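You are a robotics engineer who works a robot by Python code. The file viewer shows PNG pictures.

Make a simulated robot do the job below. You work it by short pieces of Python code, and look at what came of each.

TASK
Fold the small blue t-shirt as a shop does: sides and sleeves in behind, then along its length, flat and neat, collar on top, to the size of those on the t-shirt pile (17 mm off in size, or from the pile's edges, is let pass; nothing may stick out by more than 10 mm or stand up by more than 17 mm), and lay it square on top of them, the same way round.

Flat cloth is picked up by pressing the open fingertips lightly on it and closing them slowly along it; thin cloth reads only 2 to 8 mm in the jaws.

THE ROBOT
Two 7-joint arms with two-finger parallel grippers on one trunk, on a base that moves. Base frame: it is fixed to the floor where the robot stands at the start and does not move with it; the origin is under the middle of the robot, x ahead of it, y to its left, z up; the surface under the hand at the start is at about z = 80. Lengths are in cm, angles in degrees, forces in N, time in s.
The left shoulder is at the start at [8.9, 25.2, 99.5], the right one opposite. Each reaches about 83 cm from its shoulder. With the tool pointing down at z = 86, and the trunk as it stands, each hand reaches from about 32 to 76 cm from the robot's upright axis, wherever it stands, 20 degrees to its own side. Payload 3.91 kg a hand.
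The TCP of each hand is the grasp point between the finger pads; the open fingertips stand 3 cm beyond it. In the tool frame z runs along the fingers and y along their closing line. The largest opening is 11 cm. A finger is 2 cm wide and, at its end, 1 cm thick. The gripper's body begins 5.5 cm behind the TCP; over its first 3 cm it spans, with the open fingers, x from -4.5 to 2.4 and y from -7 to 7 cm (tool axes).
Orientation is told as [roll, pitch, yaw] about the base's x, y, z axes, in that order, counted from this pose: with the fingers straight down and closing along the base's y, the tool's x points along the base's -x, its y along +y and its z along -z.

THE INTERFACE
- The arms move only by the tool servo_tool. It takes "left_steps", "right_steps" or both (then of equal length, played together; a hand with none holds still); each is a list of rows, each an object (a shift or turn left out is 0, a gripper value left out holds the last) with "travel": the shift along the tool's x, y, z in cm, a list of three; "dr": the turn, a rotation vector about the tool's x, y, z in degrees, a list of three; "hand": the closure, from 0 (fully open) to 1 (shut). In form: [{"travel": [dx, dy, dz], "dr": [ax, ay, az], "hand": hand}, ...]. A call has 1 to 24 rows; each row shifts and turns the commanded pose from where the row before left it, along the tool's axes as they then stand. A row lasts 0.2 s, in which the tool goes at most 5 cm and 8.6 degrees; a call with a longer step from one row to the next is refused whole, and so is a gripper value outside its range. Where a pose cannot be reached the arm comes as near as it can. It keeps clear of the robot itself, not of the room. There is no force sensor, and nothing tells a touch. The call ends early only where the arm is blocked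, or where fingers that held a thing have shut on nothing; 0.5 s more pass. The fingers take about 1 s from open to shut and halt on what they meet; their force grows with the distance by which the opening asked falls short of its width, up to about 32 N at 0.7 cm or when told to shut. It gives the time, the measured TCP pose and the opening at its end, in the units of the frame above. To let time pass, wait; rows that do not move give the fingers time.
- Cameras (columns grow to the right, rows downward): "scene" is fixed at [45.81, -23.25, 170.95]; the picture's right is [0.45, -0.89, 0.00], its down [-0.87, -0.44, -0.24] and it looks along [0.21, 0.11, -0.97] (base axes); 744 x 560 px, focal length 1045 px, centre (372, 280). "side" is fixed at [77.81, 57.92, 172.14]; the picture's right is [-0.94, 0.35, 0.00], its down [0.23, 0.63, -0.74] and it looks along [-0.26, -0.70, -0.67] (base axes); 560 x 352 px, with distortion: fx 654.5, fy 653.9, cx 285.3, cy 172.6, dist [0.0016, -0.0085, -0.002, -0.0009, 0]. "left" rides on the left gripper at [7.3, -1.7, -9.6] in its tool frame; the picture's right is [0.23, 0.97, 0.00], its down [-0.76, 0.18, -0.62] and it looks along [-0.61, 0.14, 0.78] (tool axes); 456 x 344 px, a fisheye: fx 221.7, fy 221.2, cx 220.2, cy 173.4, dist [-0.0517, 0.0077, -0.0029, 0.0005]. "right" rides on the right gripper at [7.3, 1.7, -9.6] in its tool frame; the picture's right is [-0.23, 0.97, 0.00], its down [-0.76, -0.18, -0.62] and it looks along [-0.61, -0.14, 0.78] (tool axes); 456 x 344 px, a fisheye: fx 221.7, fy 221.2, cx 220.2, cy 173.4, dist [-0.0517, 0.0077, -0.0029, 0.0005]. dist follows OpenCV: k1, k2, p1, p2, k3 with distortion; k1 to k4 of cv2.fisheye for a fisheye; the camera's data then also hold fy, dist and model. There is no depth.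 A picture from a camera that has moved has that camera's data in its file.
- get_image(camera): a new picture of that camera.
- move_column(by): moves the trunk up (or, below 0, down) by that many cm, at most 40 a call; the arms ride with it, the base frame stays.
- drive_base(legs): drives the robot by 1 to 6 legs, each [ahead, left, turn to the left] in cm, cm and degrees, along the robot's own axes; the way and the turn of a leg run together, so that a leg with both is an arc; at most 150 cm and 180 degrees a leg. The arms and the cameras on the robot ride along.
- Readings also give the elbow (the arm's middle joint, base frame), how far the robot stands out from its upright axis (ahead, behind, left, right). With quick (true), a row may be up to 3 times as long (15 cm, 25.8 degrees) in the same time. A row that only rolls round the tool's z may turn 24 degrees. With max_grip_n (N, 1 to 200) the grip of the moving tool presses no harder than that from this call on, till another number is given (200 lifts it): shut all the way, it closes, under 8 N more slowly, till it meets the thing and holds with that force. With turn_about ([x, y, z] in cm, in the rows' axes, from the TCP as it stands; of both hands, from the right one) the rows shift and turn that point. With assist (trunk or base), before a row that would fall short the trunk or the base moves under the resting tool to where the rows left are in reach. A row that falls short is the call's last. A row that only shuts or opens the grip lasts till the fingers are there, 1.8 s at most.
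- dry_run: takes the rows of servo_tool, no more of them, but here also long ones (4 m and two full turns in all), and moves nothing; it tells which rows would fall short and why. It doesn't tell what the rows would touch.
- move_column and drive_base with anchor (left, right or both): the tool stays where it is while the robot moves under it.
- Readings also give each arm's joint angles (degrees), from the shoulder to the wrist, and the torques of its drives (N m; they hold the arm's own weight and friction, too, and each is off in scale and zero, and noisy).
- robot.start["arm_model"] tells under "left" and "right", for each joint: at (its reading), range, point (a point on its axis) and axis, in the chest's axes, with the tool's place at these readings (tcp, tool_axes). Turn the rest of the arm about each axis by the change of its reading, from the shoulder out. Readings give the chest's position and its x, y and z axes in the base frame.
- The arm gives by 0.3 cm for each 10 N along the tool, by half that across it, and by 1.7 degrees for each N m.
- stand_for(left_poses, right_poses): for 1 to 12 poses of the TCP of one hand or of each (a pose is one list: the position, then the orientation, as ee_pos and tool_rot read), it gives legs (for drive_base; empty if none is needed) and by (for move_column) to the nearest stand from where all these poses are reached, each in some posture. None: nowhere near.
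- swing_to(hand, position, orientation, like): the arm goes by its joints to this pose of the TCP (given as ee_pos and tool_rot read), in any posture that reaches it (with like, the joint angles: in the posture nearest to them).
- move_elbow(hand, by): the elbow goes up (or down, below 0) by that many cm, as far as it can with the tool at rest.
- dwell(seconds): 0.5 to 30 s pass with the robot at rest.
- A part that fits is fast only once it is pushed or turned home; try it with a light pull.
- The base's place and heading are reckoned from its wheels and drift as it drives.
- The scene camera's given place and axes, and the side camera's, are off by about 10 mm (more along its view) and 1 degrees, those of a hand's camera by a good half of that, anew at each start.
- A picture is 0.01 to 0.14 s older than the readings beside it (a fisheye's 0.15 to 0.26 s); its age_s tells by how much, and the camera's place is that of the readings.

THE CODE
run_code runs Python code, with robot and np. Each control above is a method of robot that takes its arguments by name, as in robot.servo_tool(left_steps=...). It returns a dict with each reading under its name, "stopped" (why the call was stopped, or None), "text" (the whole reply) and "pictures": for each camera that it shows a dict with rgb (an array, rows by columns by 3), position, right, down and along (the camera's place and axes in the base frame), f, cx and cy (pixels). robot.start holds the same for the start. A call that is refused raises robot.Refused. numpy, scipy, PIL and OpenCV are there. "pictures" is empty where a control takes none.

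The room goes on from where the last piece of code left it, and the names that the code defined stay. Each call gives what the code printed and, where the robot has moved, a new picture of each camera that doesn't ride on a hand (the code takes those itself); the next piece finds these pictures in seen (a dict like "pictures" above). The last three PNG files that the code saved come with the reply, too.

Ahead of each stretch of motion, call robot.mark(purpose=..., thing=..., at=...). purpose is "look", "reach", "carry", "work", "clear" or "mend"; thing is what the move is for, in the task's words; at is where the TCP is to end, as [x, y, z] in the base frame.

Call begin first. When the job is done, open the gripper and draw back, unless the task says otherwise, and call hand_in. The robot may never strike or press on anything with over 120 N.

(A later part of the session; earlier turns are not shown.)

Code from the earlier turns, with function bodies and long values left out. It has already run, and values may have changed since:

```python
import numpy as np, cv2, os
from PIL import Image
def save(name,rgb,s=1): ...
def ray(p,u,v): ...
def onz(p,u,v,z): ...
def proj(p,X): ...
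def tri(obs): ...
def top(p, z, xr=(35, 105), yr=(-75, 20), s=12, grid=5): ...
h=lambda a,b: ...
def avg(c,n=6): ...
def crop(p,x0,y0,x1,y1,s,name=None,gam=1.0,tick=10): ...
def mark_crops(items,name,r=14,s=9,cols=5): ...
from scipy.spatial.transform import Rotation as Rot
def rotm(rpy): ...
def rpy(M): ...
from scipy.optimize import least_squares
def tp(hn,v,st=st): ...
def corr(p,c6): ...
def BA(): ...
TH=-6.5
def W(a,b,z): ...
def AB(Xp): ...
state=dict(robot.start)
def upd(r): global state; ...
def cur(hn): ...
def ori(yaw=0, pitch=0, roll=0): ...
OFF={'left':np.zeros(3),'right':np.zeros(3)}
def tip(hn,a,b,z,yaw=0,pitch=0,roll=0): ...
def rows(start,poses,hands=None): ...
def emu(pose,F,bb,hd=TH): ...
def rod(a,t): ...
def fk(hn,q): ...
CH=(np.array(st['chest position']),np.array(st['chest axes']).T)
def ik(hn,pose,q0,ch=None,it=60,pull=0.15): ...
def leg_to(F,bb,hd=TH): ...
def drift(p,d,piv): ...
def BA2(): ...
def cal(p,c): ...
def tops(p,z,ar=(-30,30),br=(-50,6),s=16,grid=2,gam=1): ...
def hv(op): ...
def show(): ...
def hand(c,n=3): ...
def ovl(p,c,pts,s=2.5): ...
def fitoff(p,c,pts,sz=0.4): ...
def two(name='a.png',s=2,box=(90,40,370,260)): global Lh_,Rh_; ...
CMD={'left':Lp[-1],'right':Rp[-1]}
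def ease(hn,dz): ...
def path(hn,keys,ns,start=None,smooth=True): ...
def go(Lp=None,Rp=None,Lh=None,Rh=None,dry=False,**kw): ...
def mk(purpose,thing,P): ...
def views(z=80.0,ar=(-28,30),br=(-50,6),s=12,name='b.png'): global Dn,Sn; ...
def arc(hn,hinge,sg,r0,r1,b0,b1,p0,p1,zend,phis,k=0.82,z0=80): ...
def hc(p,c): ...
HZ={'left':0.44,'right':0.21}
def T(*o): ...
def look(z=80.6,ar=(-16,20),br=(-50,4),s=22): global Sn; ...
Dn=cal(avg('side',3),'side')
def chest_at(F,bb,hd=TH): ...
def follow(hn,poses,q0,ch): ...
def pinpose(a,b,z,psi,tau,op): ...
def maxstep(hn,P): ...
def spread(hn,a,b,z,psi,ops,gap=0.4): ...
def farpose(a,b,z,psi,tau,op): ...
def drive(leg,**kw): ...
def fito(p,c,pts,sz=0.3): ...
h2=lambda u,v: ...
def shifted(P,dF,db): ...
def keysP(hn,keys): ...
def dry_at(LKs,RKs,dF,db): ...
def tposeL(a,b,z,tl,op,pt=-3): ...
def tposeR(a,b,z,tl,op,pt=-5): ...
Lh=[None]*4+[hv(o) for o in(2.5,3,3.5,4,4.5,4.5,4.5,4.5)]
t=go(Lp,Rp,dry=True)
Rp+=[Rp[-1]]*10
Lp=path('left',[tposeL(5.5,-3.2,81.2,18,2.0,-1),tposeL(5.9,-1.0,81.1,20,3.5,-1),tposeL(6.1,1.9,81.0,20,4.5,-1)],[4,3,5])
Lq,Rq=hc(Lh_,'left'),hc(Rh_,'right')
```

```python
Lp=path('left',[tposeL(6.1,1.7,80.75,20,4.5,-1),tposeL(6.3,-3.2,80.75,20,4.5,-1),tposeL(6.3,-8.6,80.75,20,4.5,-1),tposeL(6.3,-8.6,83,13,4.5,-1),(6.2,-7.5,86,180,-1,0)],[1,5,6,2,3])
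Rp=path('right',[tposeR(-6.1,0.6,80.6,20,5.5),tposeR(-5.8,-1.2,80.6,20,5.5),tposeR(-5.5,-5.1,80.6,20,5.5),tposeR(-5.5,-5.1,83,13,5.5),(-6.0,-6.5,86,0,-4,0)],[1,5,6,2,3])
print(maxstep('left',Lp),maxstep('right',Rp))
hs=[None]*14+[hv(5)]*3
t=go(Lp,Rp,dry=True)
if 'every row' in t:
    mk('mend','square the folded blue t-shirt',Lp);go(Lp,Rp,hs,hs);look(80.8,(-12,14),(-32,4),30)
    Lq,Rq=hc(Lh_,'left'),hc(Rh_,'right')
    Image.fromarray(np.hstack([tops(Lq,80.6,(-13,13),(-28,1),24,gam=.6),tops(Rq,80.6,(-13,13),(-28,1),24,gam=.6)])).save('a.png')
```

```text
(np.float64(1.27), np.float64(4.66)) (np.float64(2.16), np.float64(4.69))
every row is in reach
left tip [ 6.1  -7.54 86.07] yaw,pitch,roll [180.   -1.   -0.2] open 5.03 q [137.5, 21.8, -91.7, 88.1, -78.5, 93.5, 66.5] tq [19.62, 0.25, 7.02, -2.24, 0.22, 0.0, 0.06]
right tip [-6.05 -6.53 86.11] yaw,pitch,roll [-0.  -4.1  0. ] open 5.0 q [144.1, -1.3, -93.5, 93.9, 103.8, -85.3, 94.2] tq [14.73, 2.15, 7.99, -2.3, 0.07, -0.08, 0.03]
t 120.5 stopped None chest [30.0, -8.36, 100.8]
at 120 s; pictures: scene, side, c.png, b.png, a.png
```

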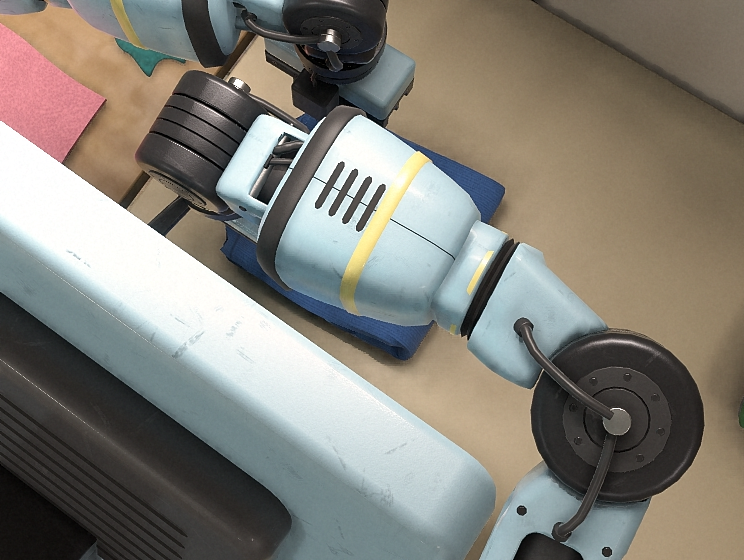

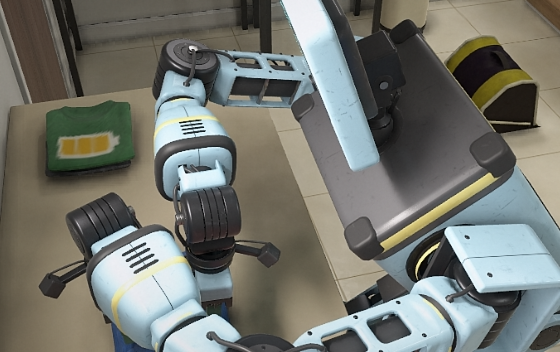

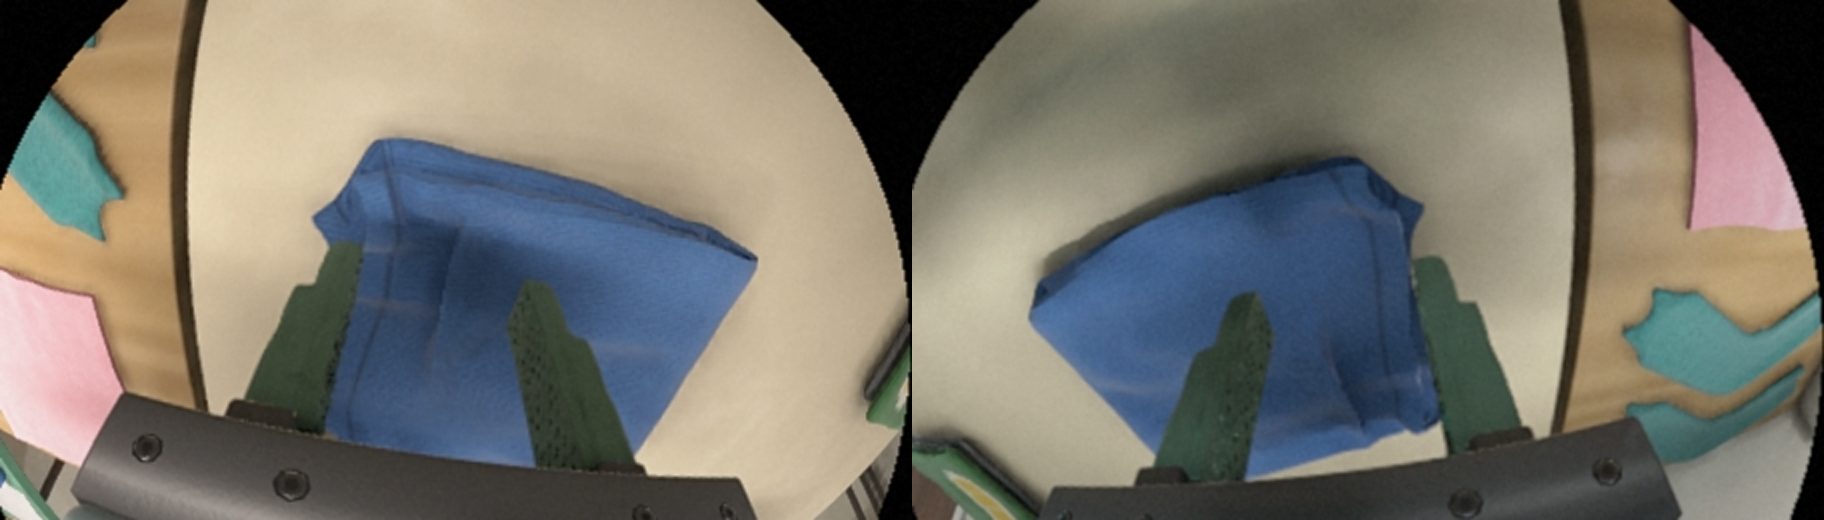

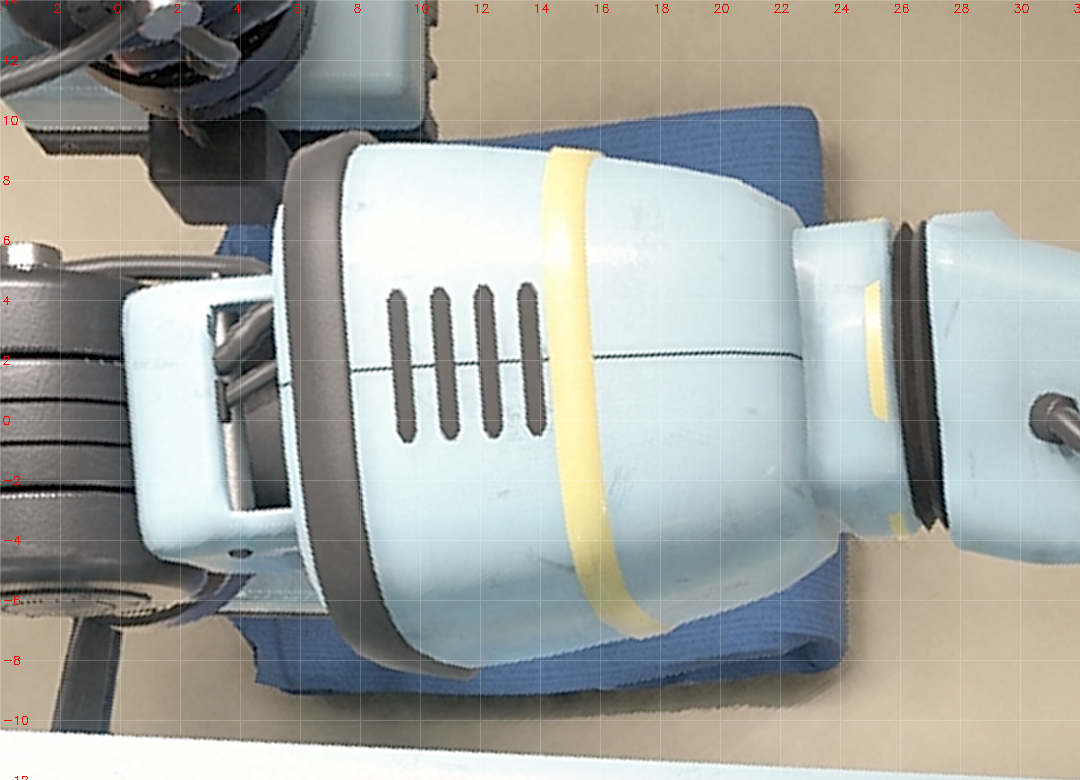

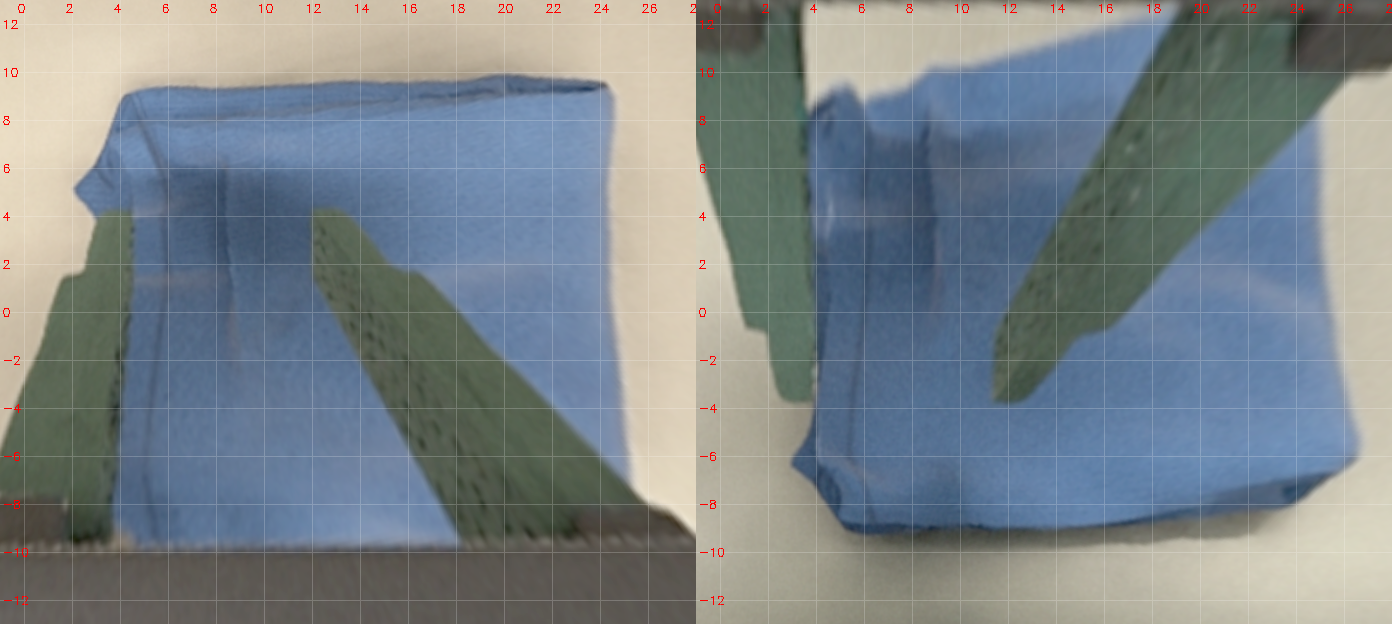

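```python
Lp=path('left',[(6.3,-7.1,82.2,182,0,0),(6.3,-7.1,80.4,182,0,0)],[3,3]);Rp=path('right',[(-6.1,-7.5,82.2,2,-3,0),(-6.1,-7.5,80.45,2,-3,0)],[3,3])
t=go(Lp,Rp,dry=True)
if 'every row' in t:
    mk('reach','collar end of the folded blue t-shirt',Lp);go(Lp,Rp);two('a.png',s=2.6)
```

```text
every row is in reach
left tip [ 6.28 -7.18 80.58] yaw,pitch,roll [181.9   0.    0.1] open 4.96 q [132.7, 23.2, -94.3, 90.9, -83.7, 88.3, 69.3] tq [17.6, 0.56, 6.55, -1.42, 0.22, 0.04, 0.02]
right tip [-6.09 -7.55 80.59] yaw,pitch,roll [ 1.8 -3.3  0.1] open 5.0 q [138.7, 0.2, -97.3, 97.2, 98.6, -81.5, 93.9] tq [14.58, 1.2, 6.66, -1.49, 0.0, 0.0, 0.05]
t 122.2 stopped None chest [29.98, -8.35, 100.8]
at 122 s; pictures: scene, side, a.png
```

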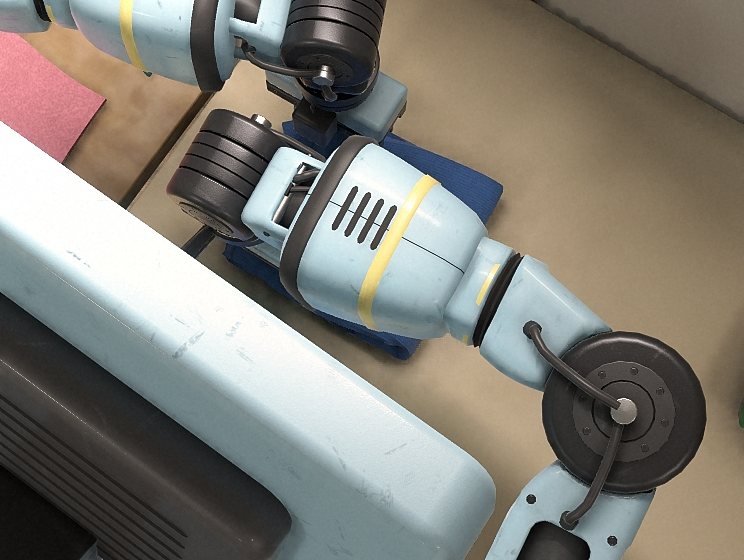

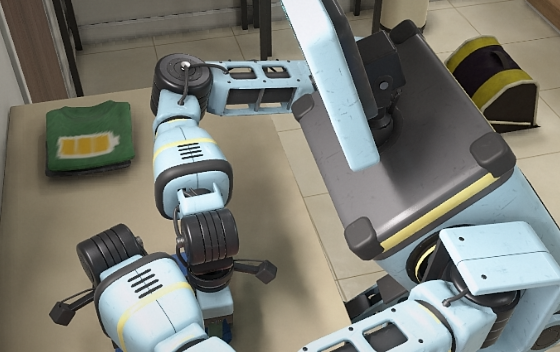

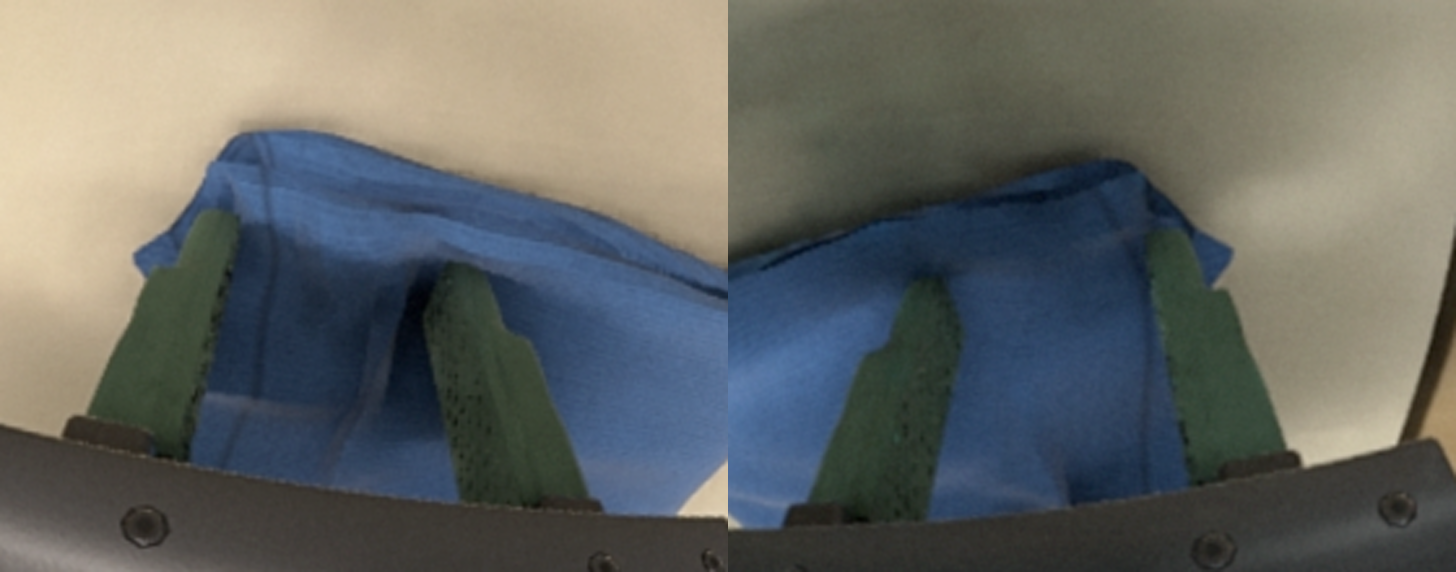

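```python
for z in (92,94,96): print('camera corner',AB(onz(Dn,48,152,z)))
def emu3(P,sa,sb,hd):
    x,y,h0=state['robot x, y, heading'];t=W(sa,sb,0)+OFF['right']*[1,1,0]
    Q=Rot.from_euler('z',h0-(TH+hd),degrees=True).as_matrix()
    return [(Q@(p-t)+[x,y,0],Q@M) for p,M in P]
def LAY(a,sg,yaw,pt):
    return [(a,-47,104,yaw,pt,0),(a,-49.5,100.5,yaw,pt,10*sg),(a,-56.5,97,yaw,pt,25*sg),(a,-62,91,yaw,pt,40*sg),(a,-64.5,86,yaw,pt,52*sg),(a,-68,87.5,yaw,pt,42*sg),(a,-65,89,yaw,pt,15*sg),(a,-62.5,84.2,yaw,pt,0),(a,-68,84.3,yaw,pt,0),(a,-68,95,yaw,pt,0)]
for sa,sb,hd in((-49,-56,-15),(-49,-56,-25),(-49,-52,-30),(-46,-54,-20),(-46,-52,-30),(-43,-52,-20),(-46,-58,-25)):
    pre=lambda hn,a,yaw:[(CMD[hn][0]+[0,0,15],CMD[hn][1])]
    t=robot.dry_run(left_steps=rows(CMD['left'],pre('left',0,0)+emu3(keysP('left',LAY(17.35,-1,180,6)),sa,sb,hd)),right_steps=rows(CMD['right'],pre('right',0,0)+emu3(keysP('right',LAY(4.95,1,0,-12)),sa,sb,hd)))['text']
    print(sa,sb,hd,' | '.join(l[:150] for l in t.split('\n')))
```

```text
camera corner [ 17.17 -44.93  92.  ]
camera corner [ 16.68 -42.4   94.  ]
camera corner [ 16.19 -39.88  96.  ]
-49 -56 -15 left hand would fall short: row 5, 6, 7, 8 (row 5: the arm would meet the other arm; short by 6.9 cm and 12.0 degrees; another posture of the arm reac | right hand would fall short: row 2, 3 (row 2: the arm would meet the robot's body; short by 10.4 cm and 9.0 degrees; the last pose is in reach with th
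-49 -56 -25 left hand would fall short: row 6, 7 (row 6: the arm would meet the other arm; short by 3.5 cm and 7.0 degrees; another posture of the arm reaches the | right hand would fall short: row 2, 3, 4, 7, 9 (row 2: the arm would meet the robot's body; short by 17.2 cm and 17.0 degrees; the last pose is in rea
-49 -52 -30 left hand would fall short: row 6, 7 (row 6: the arm would meet the other arm; short by 3.5 cm and 7.0 degrees; another posture of the arm reaches the | right hand would fall short: row 2, 3, 4, 7 (row 2: the arm would meet the robot's body; short by 17.4 cm and 21.0 degrees; the last pose is in reach 
-46 -54 -20 left hand would fall short: row 6, 7, 8 (row 6: the arm would meet the robot's body; short by 6.2 cm and 12.0 degrees; another posture of the arm reac | right hand would fall short: row 2, 3 (row 2: the arm would meet the robot's body; short by 10.6 cm and 12.0 degrees; the last pose is in reach with t
-46 -52 -30 left hand would fall short: row 6, 7 (row 6: joint 3, 6 at its end (1 is at the shoulder); short by 0.5 cm and 1.0 degrees; another posture of the arm | right hand would fall short: row 2, 3, 4, 7 (row 2: the arm would meet the robot's body; short by 15.8 cm and 20.0 degrees; the last pose is in reach 
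-43 -52 -20 left hand would fall short: row 5, 6, 7, 8 (row 5: the arm would meet the robot's body; short by 0.6 cm and 1.0 degrees; another posture of the arm re | right hand would fall short: row 2, 3 (row 2: the arm would meet the robot's body; short by 7.2 cm and 10.0 degrees; another posture of the arm reache
-46 -58 -25 right hand would fall short: row 2, 3, 4, 9 (row 2: the arm would meet the robot's body; short by 17.6 cm and 17.0 degrees; the last pose is in reach
at 122 s; pictures: scene, side
```

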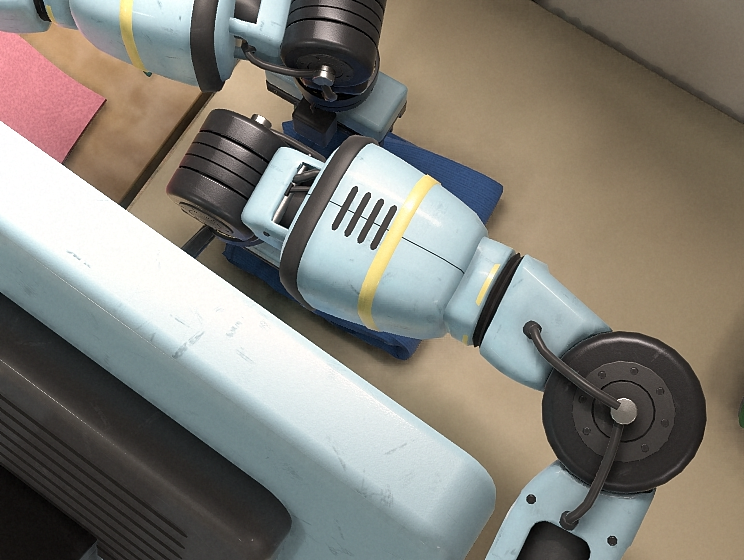

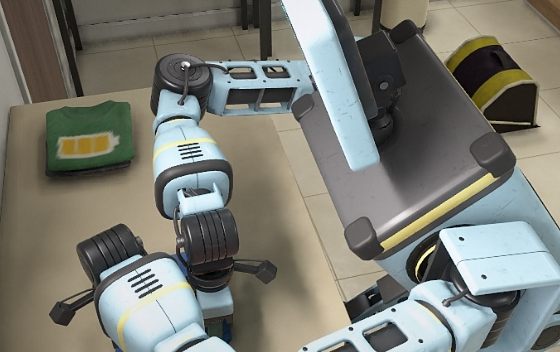

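```python
def LAY(a,sg,yaw,pt,T=48):
    return [(a,-49,102.5,yaw,pt,40*sg),(a,-50.5,100,yaw,pt,40*sg),(a,-56.5,97,yaw,pt,42*sg),(a,-62,91,yaw,pt,45*sg),(a,-64.5,86,yaw,pt,T*sg),(a,-67.5,87.5,yaw,pt,38*sg),(a,-65,89,yaw,pt,15*sg),(a,-62.5,84.2,yaw,pt,0),(a,-68,84.3,yaw,pt,0),(a,-68,95,yaw,pt,0)]
def tst(sa,sb,hd,pl=2,pr=-12,T=48):
    pre=lambda hn:[(CMD[hn][0]+[0,-6,12],CMD[hn][1])]
    t=robot.dry_run(left_steps=rows(CMD['left'],pre('left')+emu3(keysP('left',LAY(17.35,-1,180,pl,T)),sa,sb,hd)),right_steps=rows(CMD['right'],pre('right')+emu3(keysP('right',LAY(4.95,1,0,pr,T)),sa,sb,hd)))['text']
    print(sa,sb,hd,pl,pr,T,' | '.join(l[:125] for l in t.split('\n')))
for s_ in((-46,-56,-15),(-46,-58,-18),(-46,-55,-22),(-43,-56,-17),(-43,-58,-12),(-49,-58,-17),(-43,-54,-24)): tst(*s_)
```

```text
-46 -56 -15 2 -12 48 left hand would fall short: row 5, 6, 7, 8 (row 5: joint 3, 6 at its end (1 is at the shoulder); short by 3.9 cm and 2.0 degr | right hand would fall short: row 2, 8 (row 2: the arm would meet the other arm; short by 0.4 cm and 1.0 degrees; another post
-46 -58 -18 2 -12 48 left hand would fall short: row 5, 6, 7 (row 5: the arm would meet the robot's body; short by 0.6 cm and 0.0 degrees; another
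-46 -55 -22 2 -12 48 left hand would fall short: row 5, 6, 7 (row 5: the arm would meet the robot's body; short by 0.4 cm and 0.0 degrees; another
-43 -56 -17 2 -12 48 left hand would fall short: row 5, 6, 7, 8 (row 5: the arm would meet the robot's body; short by 2.3 cm and 1.0 degrees; anot
-43 -58 -12 2 -12 48 left hand would fall short: row 5, 6, 7, 8 (row 5: the arm would meet the robot's body; short by 5.4 cm and 2.0 degrees; anot
-49 -58 -17 2 -12 48 left hand would fall short: row 4, 5, 6, 7, 8 (row 4: the arm would meet the other arm; short by 4.7 cm and 1.0 degrees; anot | right hand would fall short: row 2, 3, 4, 8 (row 2: the arm would meet the other arm; short by 3.2 cm and 6.0 degrees; the la
-43 -54 -24 2 -12 48 left hand would fall short: row 2, 6, 7 (row 2: joint 1, 6 at its end (1 is at the shoulder); short by 2.6 cm and 5.0 degrees
at 122 s; pictures: scene, side
```

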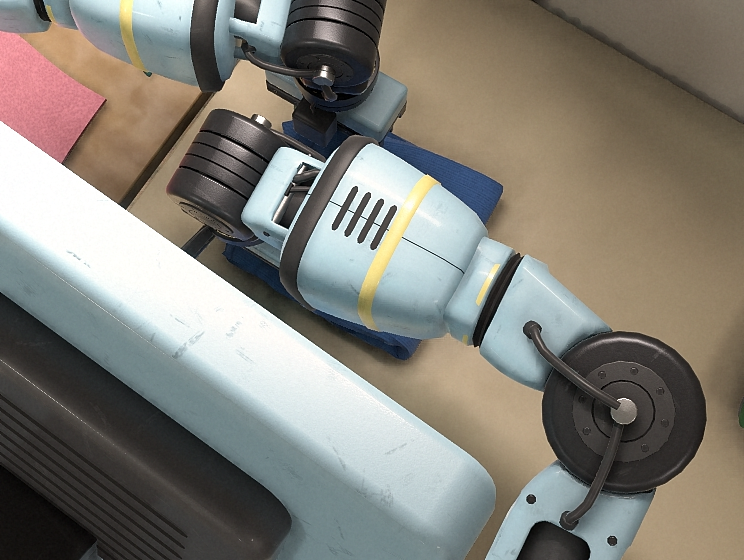

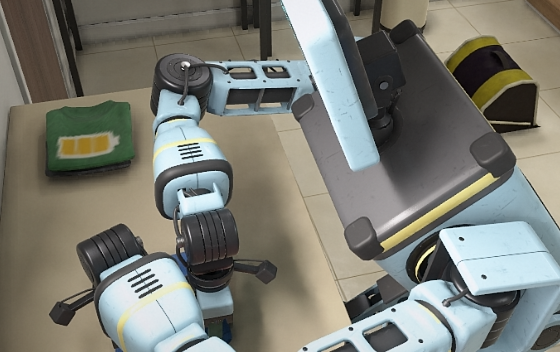

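```python
def LAY(a,sg,yaw,pt,T=38):
    return [(a,-50,102,yaw,pt,T*.8*sg),(a,-51,100,yaw,pt,T*.85*sg),(a,-56.5,97,yaw,pt,T*.9*sg),(a,-62,91,yaw,pt,T*sg),(a,-64.5,86,yaw,pt,T*sg),(a,-65.5,88,yaw,pt,T*.7*sg),(a,-64,89,yaw,pt,10*sg),(a,-62.5,84.2,yaw,pt,0),(a,-68,84.3,yaw,pt,0),(a,-68,92,yaw,pt,0)]
for s_ in((-46,-53.5,-22),(-46,-53.5,-27),(-43,-51,-25),(-43,-51,-30),(-48,-56,-20),(-48,-56,-24),(-40,-49,-28)):
    for T_,pl in((40,5),(32,5)): tst(*s_,pl=pl,pr=-13,T=T_)
```

```text
-46 -53.5 -22 5 -13 40 left hand would fall short: row 6 (row 6: the arm would meet the robot's body; short by 2.4 cm and 0.0 degrees; another postu
-46 -53.5 -22 5 -13 32 every row is in reach
-46 -53.5 -27 5 -13 40 right hand would fall short: row 2 (row 2: the arm would meet the robot's body; short by 3.0 cm and 6.0 degrees; the last pos
-46 -53.5 -27 5 -13 32 right hand would fall short: row 2, 3 (row 2: the arm would meet the robot's body; short by 4.8 cm and 8.0 degrees; the last 
-43 -51 -25 5 -13 40 every row is in reach
-43 -51 -25 5 -13 32 every row is in reach
-43 -51 -30 5 -13 40 left hand would fall short: row 2 (row 2: joint 1, 6 at its end (1 is at the shoulder); short by 1.8 cm and 3.0 degrees; anot
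-43 -51 -30 5 -13 32 right hand would fall short: row 2 (row 2: the arm would meet the robot's body; short by 1.0 cm and 2.0 degrees; the last pos
-48 -56 -20 5 -13 40 left hand would fall short: row 5, 6 (row 5: the arm would meet the other arm; short by 0.4 cm and 0.0 degrees; another postu
-48 -56 -20 5 -13 32 right hand would fall short: row 2 (row 2: the arm would meet the robot's body; short by 2.2 cm and 3.0 degrees; the last pos
-48 -56 -24 5 -13 40 right hand would fall short: row 2, 9 (row 2: the arm would meet the robot's body; short by 4.1 cm and 7.0 degrees; the last 
-48 -56 -24 5 -13 32 right hand would fall short: row 2, 3 (row 2: the arm would meet the robot's body; short by 6.2 cm and 9.0 degrees; the last 
-40 -49 -28 5 -13 40 left hand would fall short: row 2 (row 2: joint 1, 6 at its end (1 is at the shoulder); short by 0.9 cm and 2.0 degrees; anot
-40 -49 -28 5 -13 32 every row is in reach
at 122 s; pictures: scene, side
```

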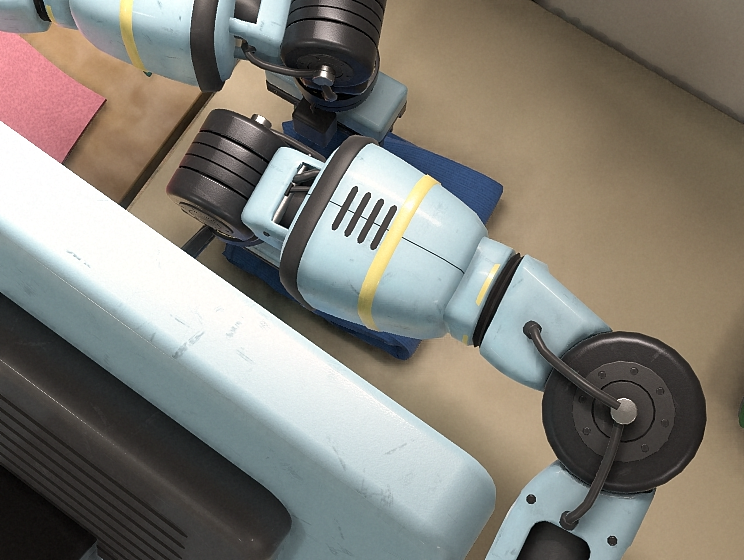

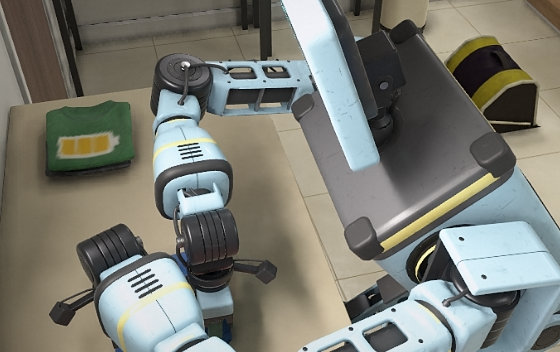

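```python
Dn=cal(avg('side',2),'side');crop(Dn,280,0,560,352,3,'a.png',0.8,20)
cp=np.array(state['chest position'])-OFF['right']*[1,1,0];Ca=np.array(state['chest axes']).T
def f(x): return np.r_[proj(Dn,cp+Ca@[x[0],x[1],x[2]])-[360,258],proj(Dn,cp+Ca@[x[0],-x[1],x[2]])-[292,103],proj(Dn,cp+Ca@[x[3],x[1],x[2]])-[519,158],proj(Dn,cp+Ca@[x[3],-x[1],x[2]])-[418,22]]
s_=least_squares(f,[12,17,8,-12]);print(s_.x,s_.fun)
xf,w,zt_=s_.x[:3]
for z in (80,76):
    k=(CH[0][2]+CH[1][2,0]*xf-z)/CH[1][2,2];xx=CH[0][0]+CH[1][0,0]*xf-CH[1][0,2]*k
    for sa,hd in((-44,-24),(-46,-22)): print(z,'front x',round(xx,1),'corner a',round(sa+xx*np.cos(np.radians(hd))-w*np.sin(np.radians(hd)),1))
```

```text
[ 11.08  17.55  10.22 -13.41] [ 1.36  1.11  2.69  4.72  0.91 -2.6  -5.39 -2.43]
80 front x 5.9 corner a -31.4
80 front x 5.9 corner a -33.9
76 front x 3.0 corner a -34.1
76 front x 3.0 corner a -36.6
at 122 s; pictures: a.png
```

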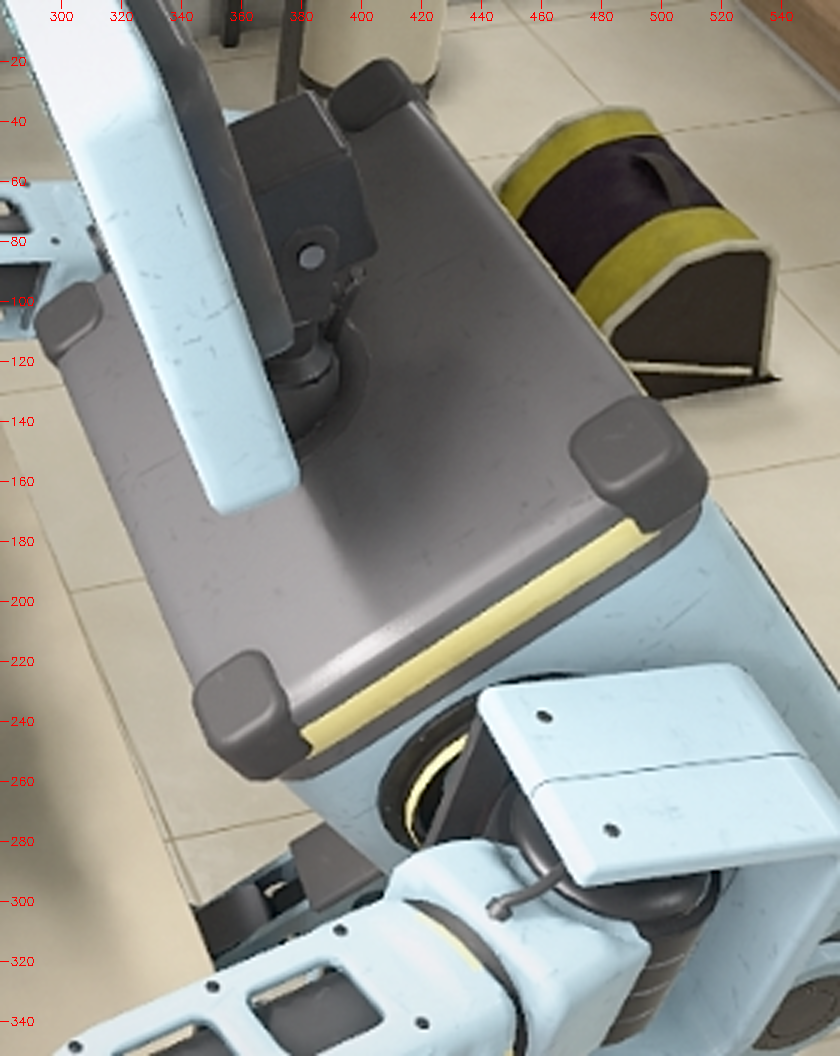

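```python
ops=[5.0,4.5,4.0,3.5,3.0,2.5,2.0,1.5,1.0,0.4,0,0]
sh=[0.15,0.35,0.6,0.8,1.0,1.2,1.4,1.5,1.5,1.5,1.5,1.5]
Lp=[tip('left',6.3,-7.1-s,80.3,182,0,0) for s in sh];Rp=[tip('right',-6.1,-7.5-s,80.33,2,-3,0) for s in sh]
hs=[hv(o) for o in ops]
mk('work','pinch the collar end of the folded blue t-shirt',Lp)
go(Lp,Rp,hs,hs);two('a.png',s=2.6)
if min(state['left_opening'],state['right_opening'])>0.9:
    Lp=path('left',[(6.6,-10,87,181,1,0)],[5]);Rp=path('right',[(-5.8,-10.3,87,1,-7,0)],[5])
    t=go(Lp,Rp,dry=True)
    if 'every row' in t:
        mk('carry','folded blue t-shirt',Lp);go(Lp,Rp);look(80.8,(-12,14),(-32,4),30)
```

```text
left tip [ 6.21 -8.59 80.58] yaw,pitch,roll [182.1   0.1   0.1] open 0.44 q [132.7, 21.1, -94.0, 89.7, -83.8, 88.4, 70.5] tq [16.47, 0.17, 5.87, -1.35, 0.17, -0.28, -0.06]
right tip [-6.1  -8.9  80.61] yaw,pitch,roll [ 1.9 -3.1  0.1] open 0.81 q [139.4, 2.5, -97.9, 99.6, 99.1, -80.9, 93.8] tq [13.14, 1.42, 5.43, -0.71, 0.24, -0.28, 0.06]
t 125.7 stopped None chest [29.96, -8.34, 100.69]
at 128 s; pictures: scene, side, a.png
```

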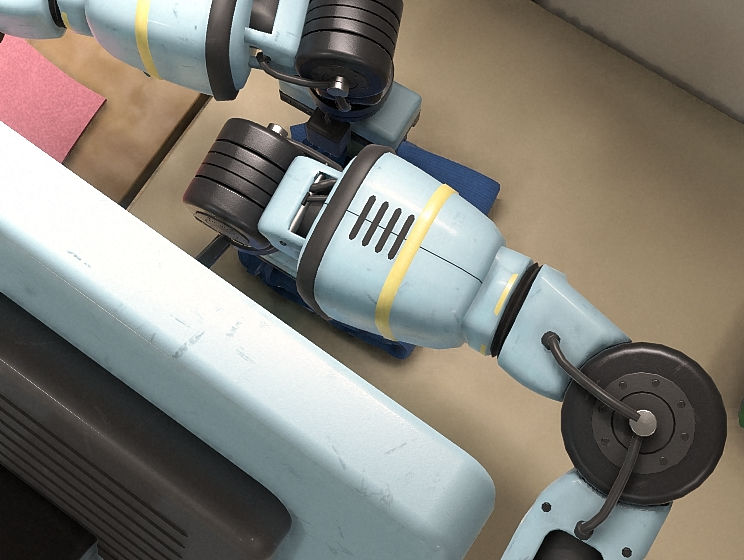

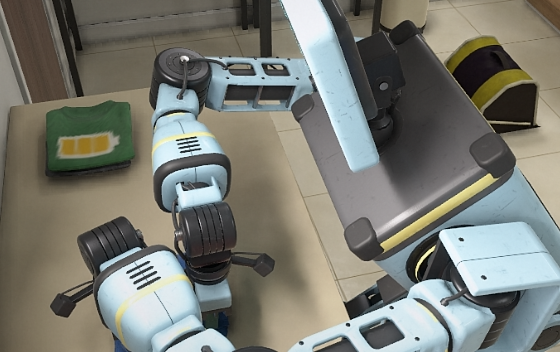

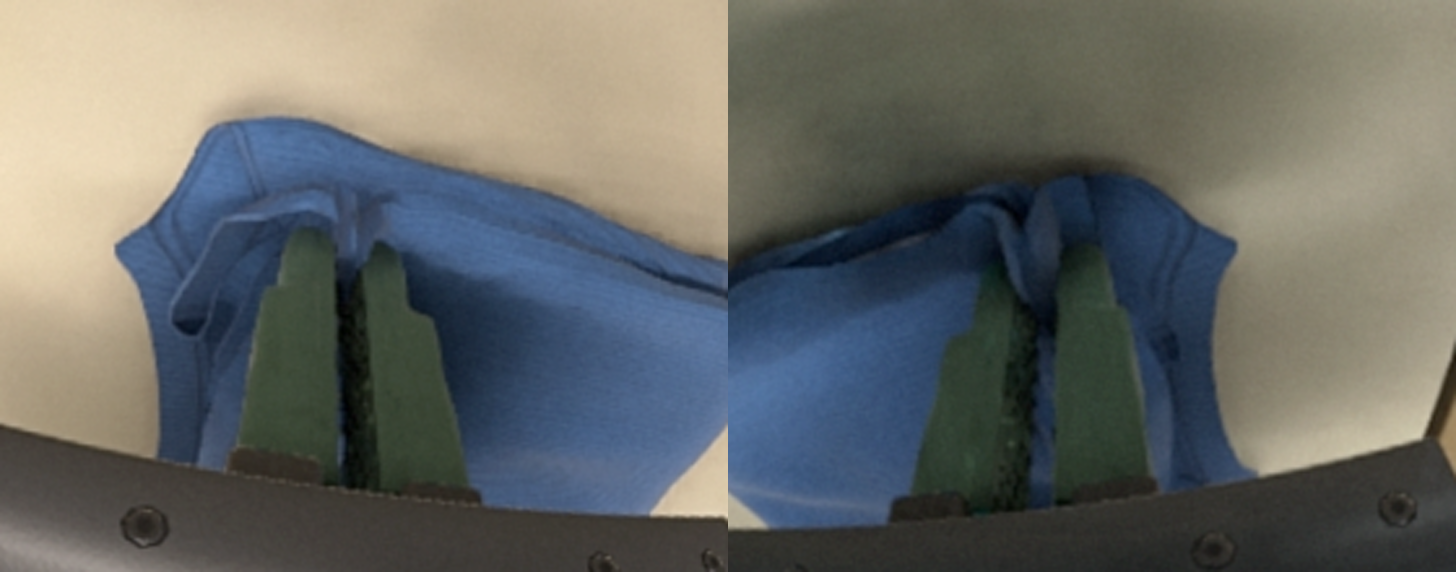

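```python
Lq,Rq=hc(Lh_,'left'),hc(Rh_,'right')
for q,uvs in((Lq,[(134.5,134.3),(172,88),(151,213)]),(Rq,[(286,134),(243,108),(293,222)])):
    pp=q['position']
    print([AB(onz(q,*uv,80.0)) for uv in uvs])
for hn,q,uv in(('left',Lq,(219,129)),('right',Rq,(216,137))):
    print(hn,'finger corner',AB(onz(q,*uv,80.6+HZ[hn])),HZ[hn])
Image.fromarray(np.hstack([tops(Lq,80.2,(-13,13),(-18,3),32,gam=.6),tops(Rq,80.2,(-13,13),(-18,3),32,gam=.6)])).save('a.png')
```

```text
[array([ 5.18, -2.86, 80.  ]), array([ 8.93, -4.87, 80.  ]), array([-2.61, -4.66, 80.  ])]
[array([-6.14, -3.95, 80.  ]), array([-8.52, -6.6 , 80.  ]), array([ 4.45, -3.03, 80.  ])]
left finger corner [ 7.21 -8.24 80.55] -0.050504958382308174
right finger corner [-7.06 -8.58 80.51] -0.08535554075263665
at 128 s; pictures: a.png
```

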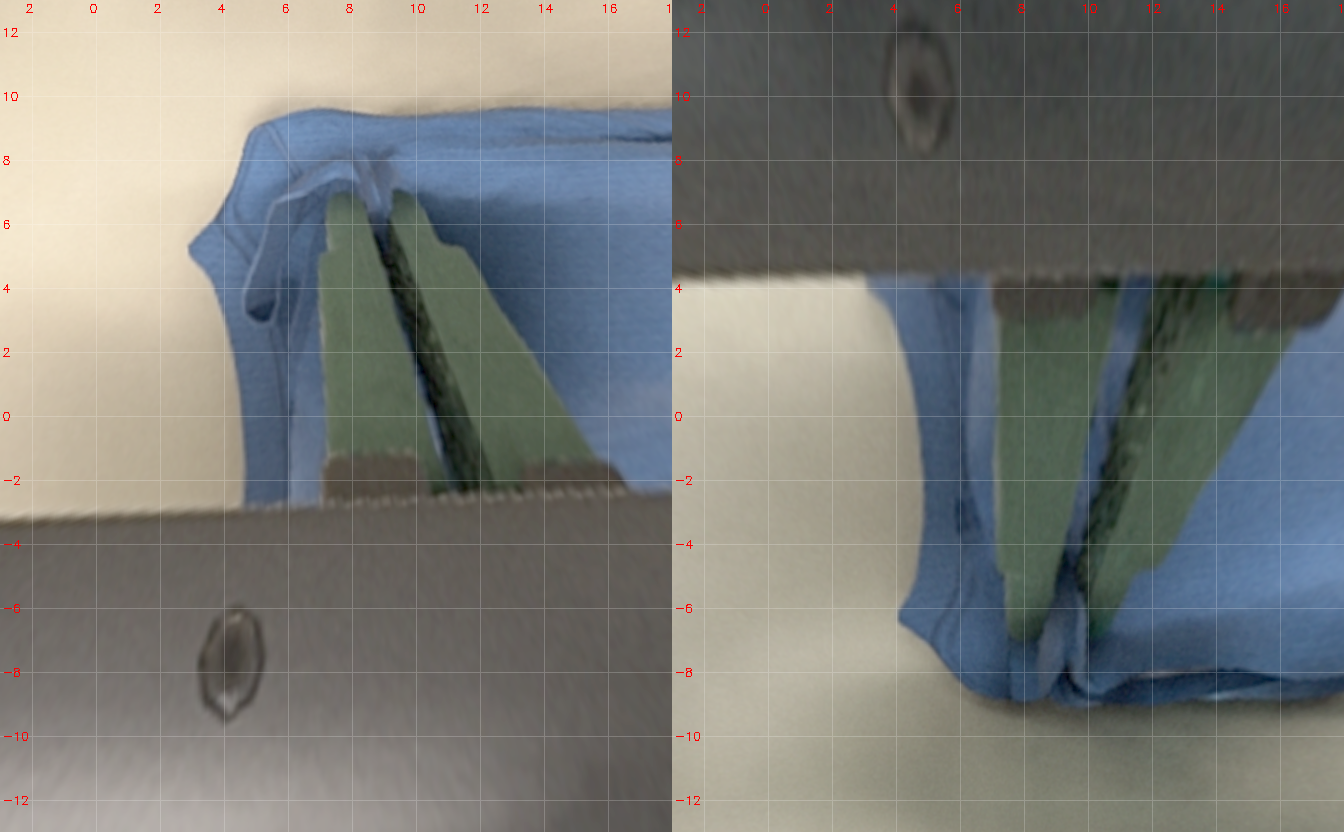

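```python
def ip(hn,a,bface,z,op,dz):
    # inner finger's face at bface, its tip at z; the outer fingertip dz lower
    tl=-np.degrees(np.arcsin(dz/(op+1)))
    k=(tposeL(a,bface-0.5,z,tl,op,0) if hn=='left' else tposeR(a,bface-0.5,z,tl,op,-3));k=list(k);k[3]+=2
    return tip(hn,*k)
oL=[0.9,1.5,2.1,2.7,3.3,3.9,4.65,4.65,4.65,4.65];oR=[1.2,1.7,2.3,2.9,3.4,3.9,4.45,4.45,4.45,4.45];dz=[0,0,0,0,0.05,0.15,0.3,0.5,0.68,0.68]
Lp=[ip('left',6.2,-8.85,80.38,o,d) for o,d in zip(oL,dz)];Rp=[ip('right',-6.1,-9.35,80.42,o,d) for o,d in zip(oR,dz)]
t=go(Lp,Rp,dry=True)
if 'every row' in t:
    mk('mend','collar end of the folded blue t-shirt',Lp)
    go(Lp,Rp,[hv(o) for o in [0.7]+oL[:-1]],[hv(o) for o in [1.0]+oR[:-1]]);two('a.png',s=2.6)
```

```text
every row is in reach
left tip [ 6.11 -6.63 80.35] yaw,pitch,roll [181.9  -0.1   6.8] open 4.62 q [130.5, 28.2, -92.4, 94.1, -83.2, 83.2, 67.6] tq [16.65, 0.04, 5.48, -1.32, 0.03, 0.06, 0.0]
right tip [-6.15 -7.14 80.3 ] yaw,pitch,roll [ 1.9 -3.3 -7.1] open 4.4 q [139.5, -5.6, -99.5, 91.2, 100.7, -86.4, 93.0] tq [13.77, 2.35, 6.11, -0.89, 0.14, -0.05, 0.08]
t 130.4 stopped None chest [29.92, -8.37, 101.01]
at 133 s; pictures: scene, side, a.png
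```

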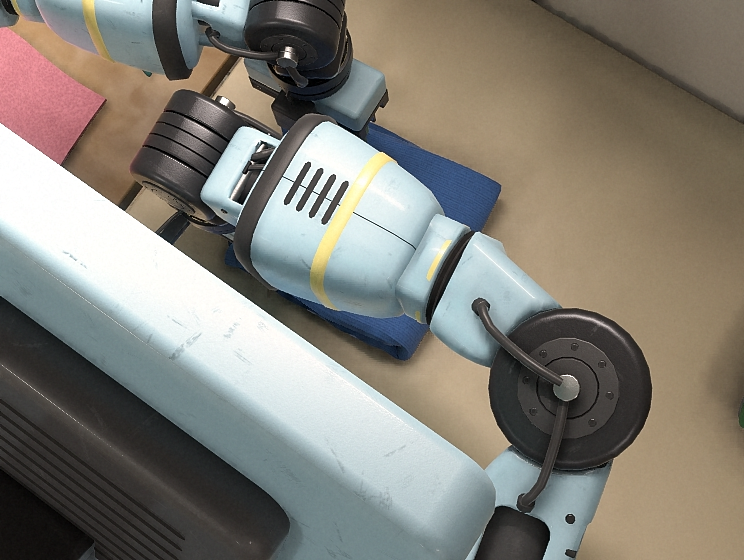

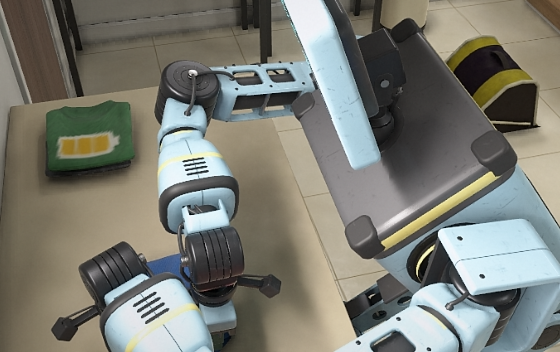

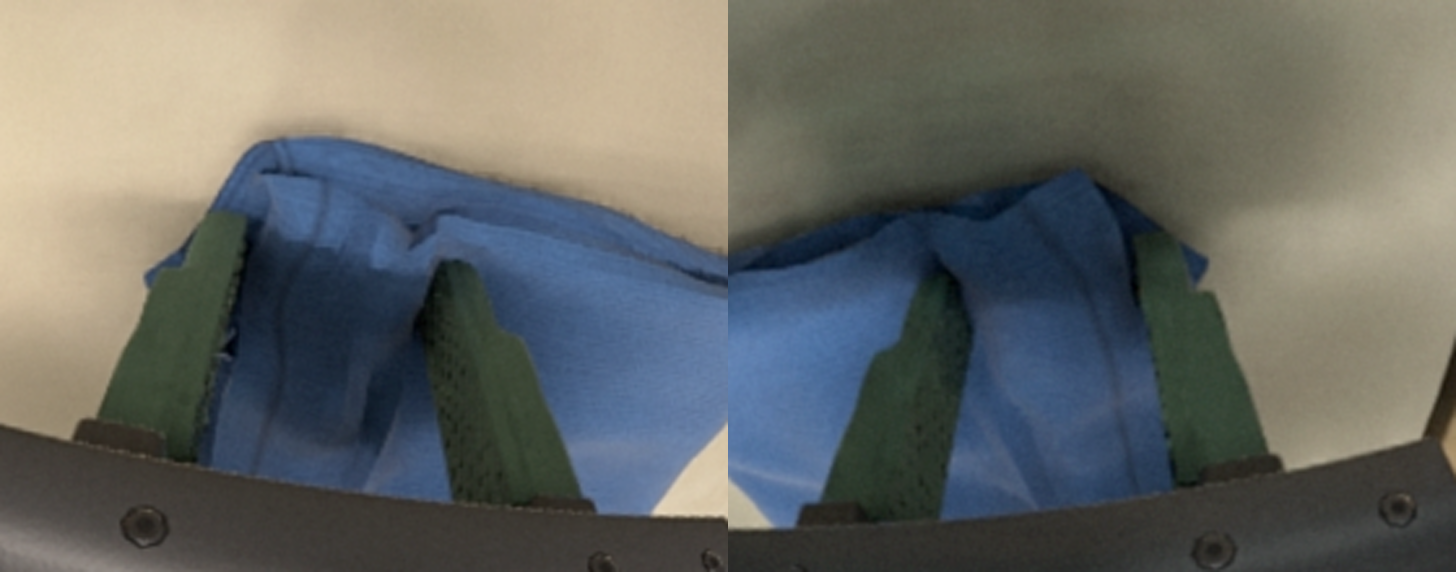

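```python
oL=[4.15,3.65,3.15,2.65,2.15,1.65,1.3,1.3,1.3,1.3];oR=[3.95,3.5,3.05,2.6,2.15,1.65,1.3,1.3,1.3,1.3]
Lp=[ip('left',6.2,-8.85,80.38,o,0.68) for o in oL];Rp=[ip('right',-6.1,-9.35,80.42,o,0.68) for o in oR]
t=go(Lp,Rp,dry=True)
if 'every row' in t:
    mk('work','pinch the collar end of the folded blue t-shirt',Lp)
    go(Lp,Rp,[hv(o) for o in [4.65]+oL[:6]+[0.9,0,0]],[hv(o) for o in [4.45]+oR[:6]+[0.9,0,0]]);two('a.png',s=2.6)
```

```text
every row is in reach
left tip [ 6.12 -8.23 80.47] yaw,pitch,roll [182.    0.5  17.4] open 0.85 q [128.0, 32.1, -89.4, 96.8, -81.6, 75.3, 66.0] tq [14.31, 0.27, 5.02, -0.72, 0.06, 0.0, 0.06]
right tip [-6.1  -8.71 80.43] yaw,pitch,roll [  2.1  -3.1 -17.1] open 0.89 q [140.6, -9.7, -101.0, 86.6, 102.9, -95.0, 91.8] tq [12.47, 1.39, 5.57, -1.43, 0.23, 0.18, 0.02]
t 140.2 stopped None chest [29.96, -8.38, 100.67]
at 143 s; pictures: scene, side, a.png
```

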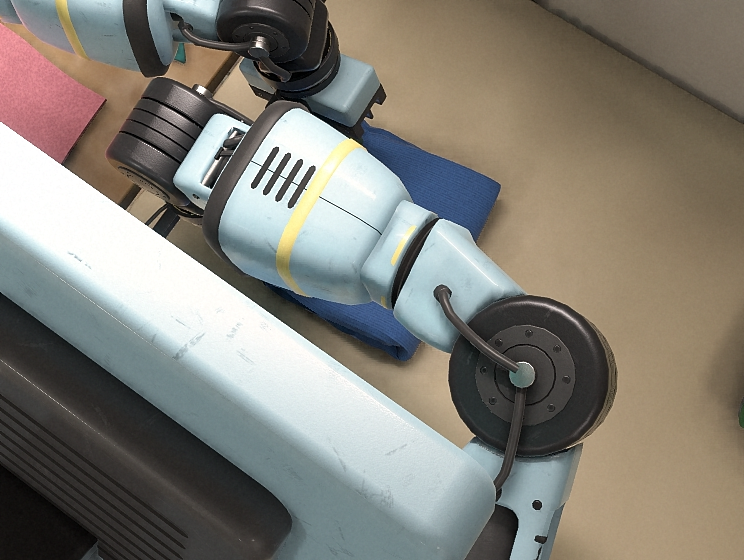

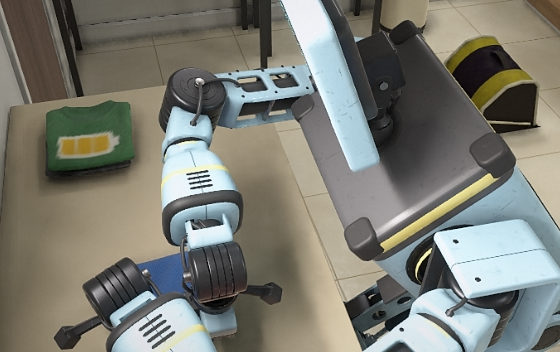

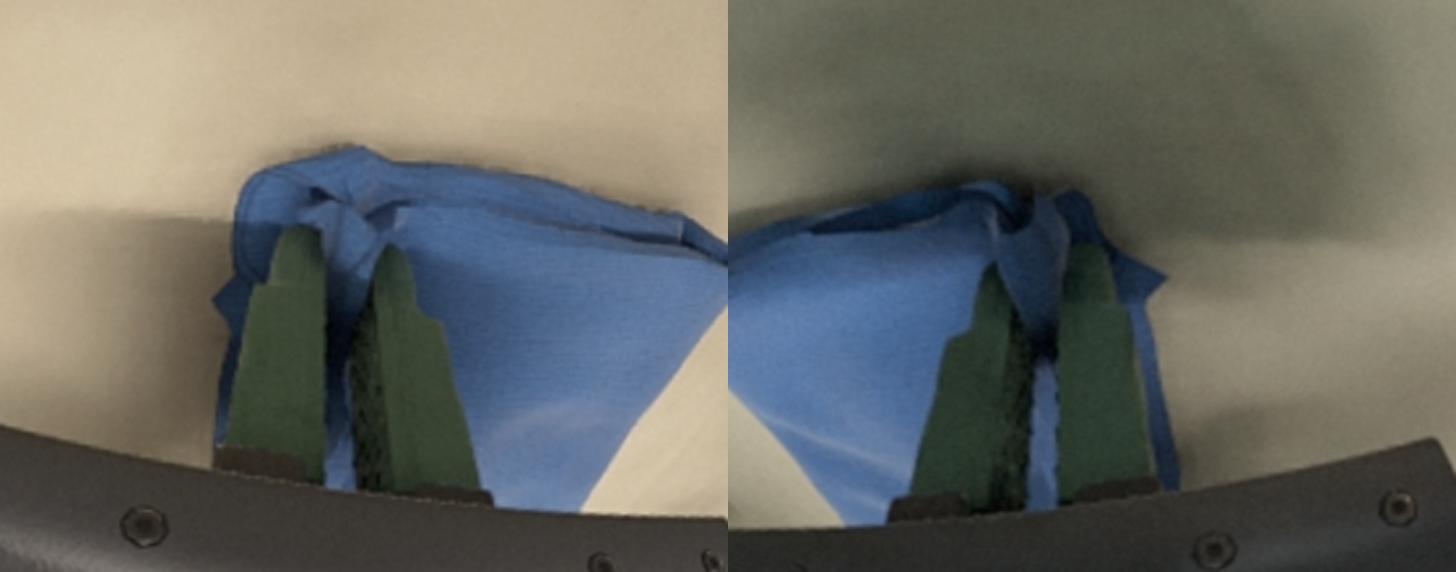

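```python
Lp=path('left',[(6.3,-9.2,85.5,181,0,12)],[5]);Rp=path('right',[(-6.0,-9.6,85.5,1,-5,-12)],[5])
t=go(Lp,Rp,dry=True)
if 'every row' in t:
    mk('carry','folded blue t-shirt',Lp);go(Lp,Rp);two('a.png',s=2.6);two('c.png',s=2,box=(0,0,456,260))
```

```text
every row is in reach
left tip [ 6.22 -9.25 85.56] yaw,pitch,roll [181.3   0.1  12. ] open 0.81 q [133.9, 26.8, -88.0, 92.3, -78.1, 84.1, 67.2] tq [18.98, 0.01, 7.57, -2.16, 0.19, -0.21, -0.05]
right tip [-6.02 -9.66 85.55] yaw,pitch,roll [  1.   -5.  -11.9] open 0.85 q [144.5, -3.8, -95.2, 92.3, 104.1, -95.3, 93.7] tq [14.65, 2.41, 7.55, -2.42, 0.07, -0.2, 0.04]
t 146.4 stopped None chest [30.05, -8.36, 100.67]
at 149 s; pictures: scene, side, a.png, c.png
```

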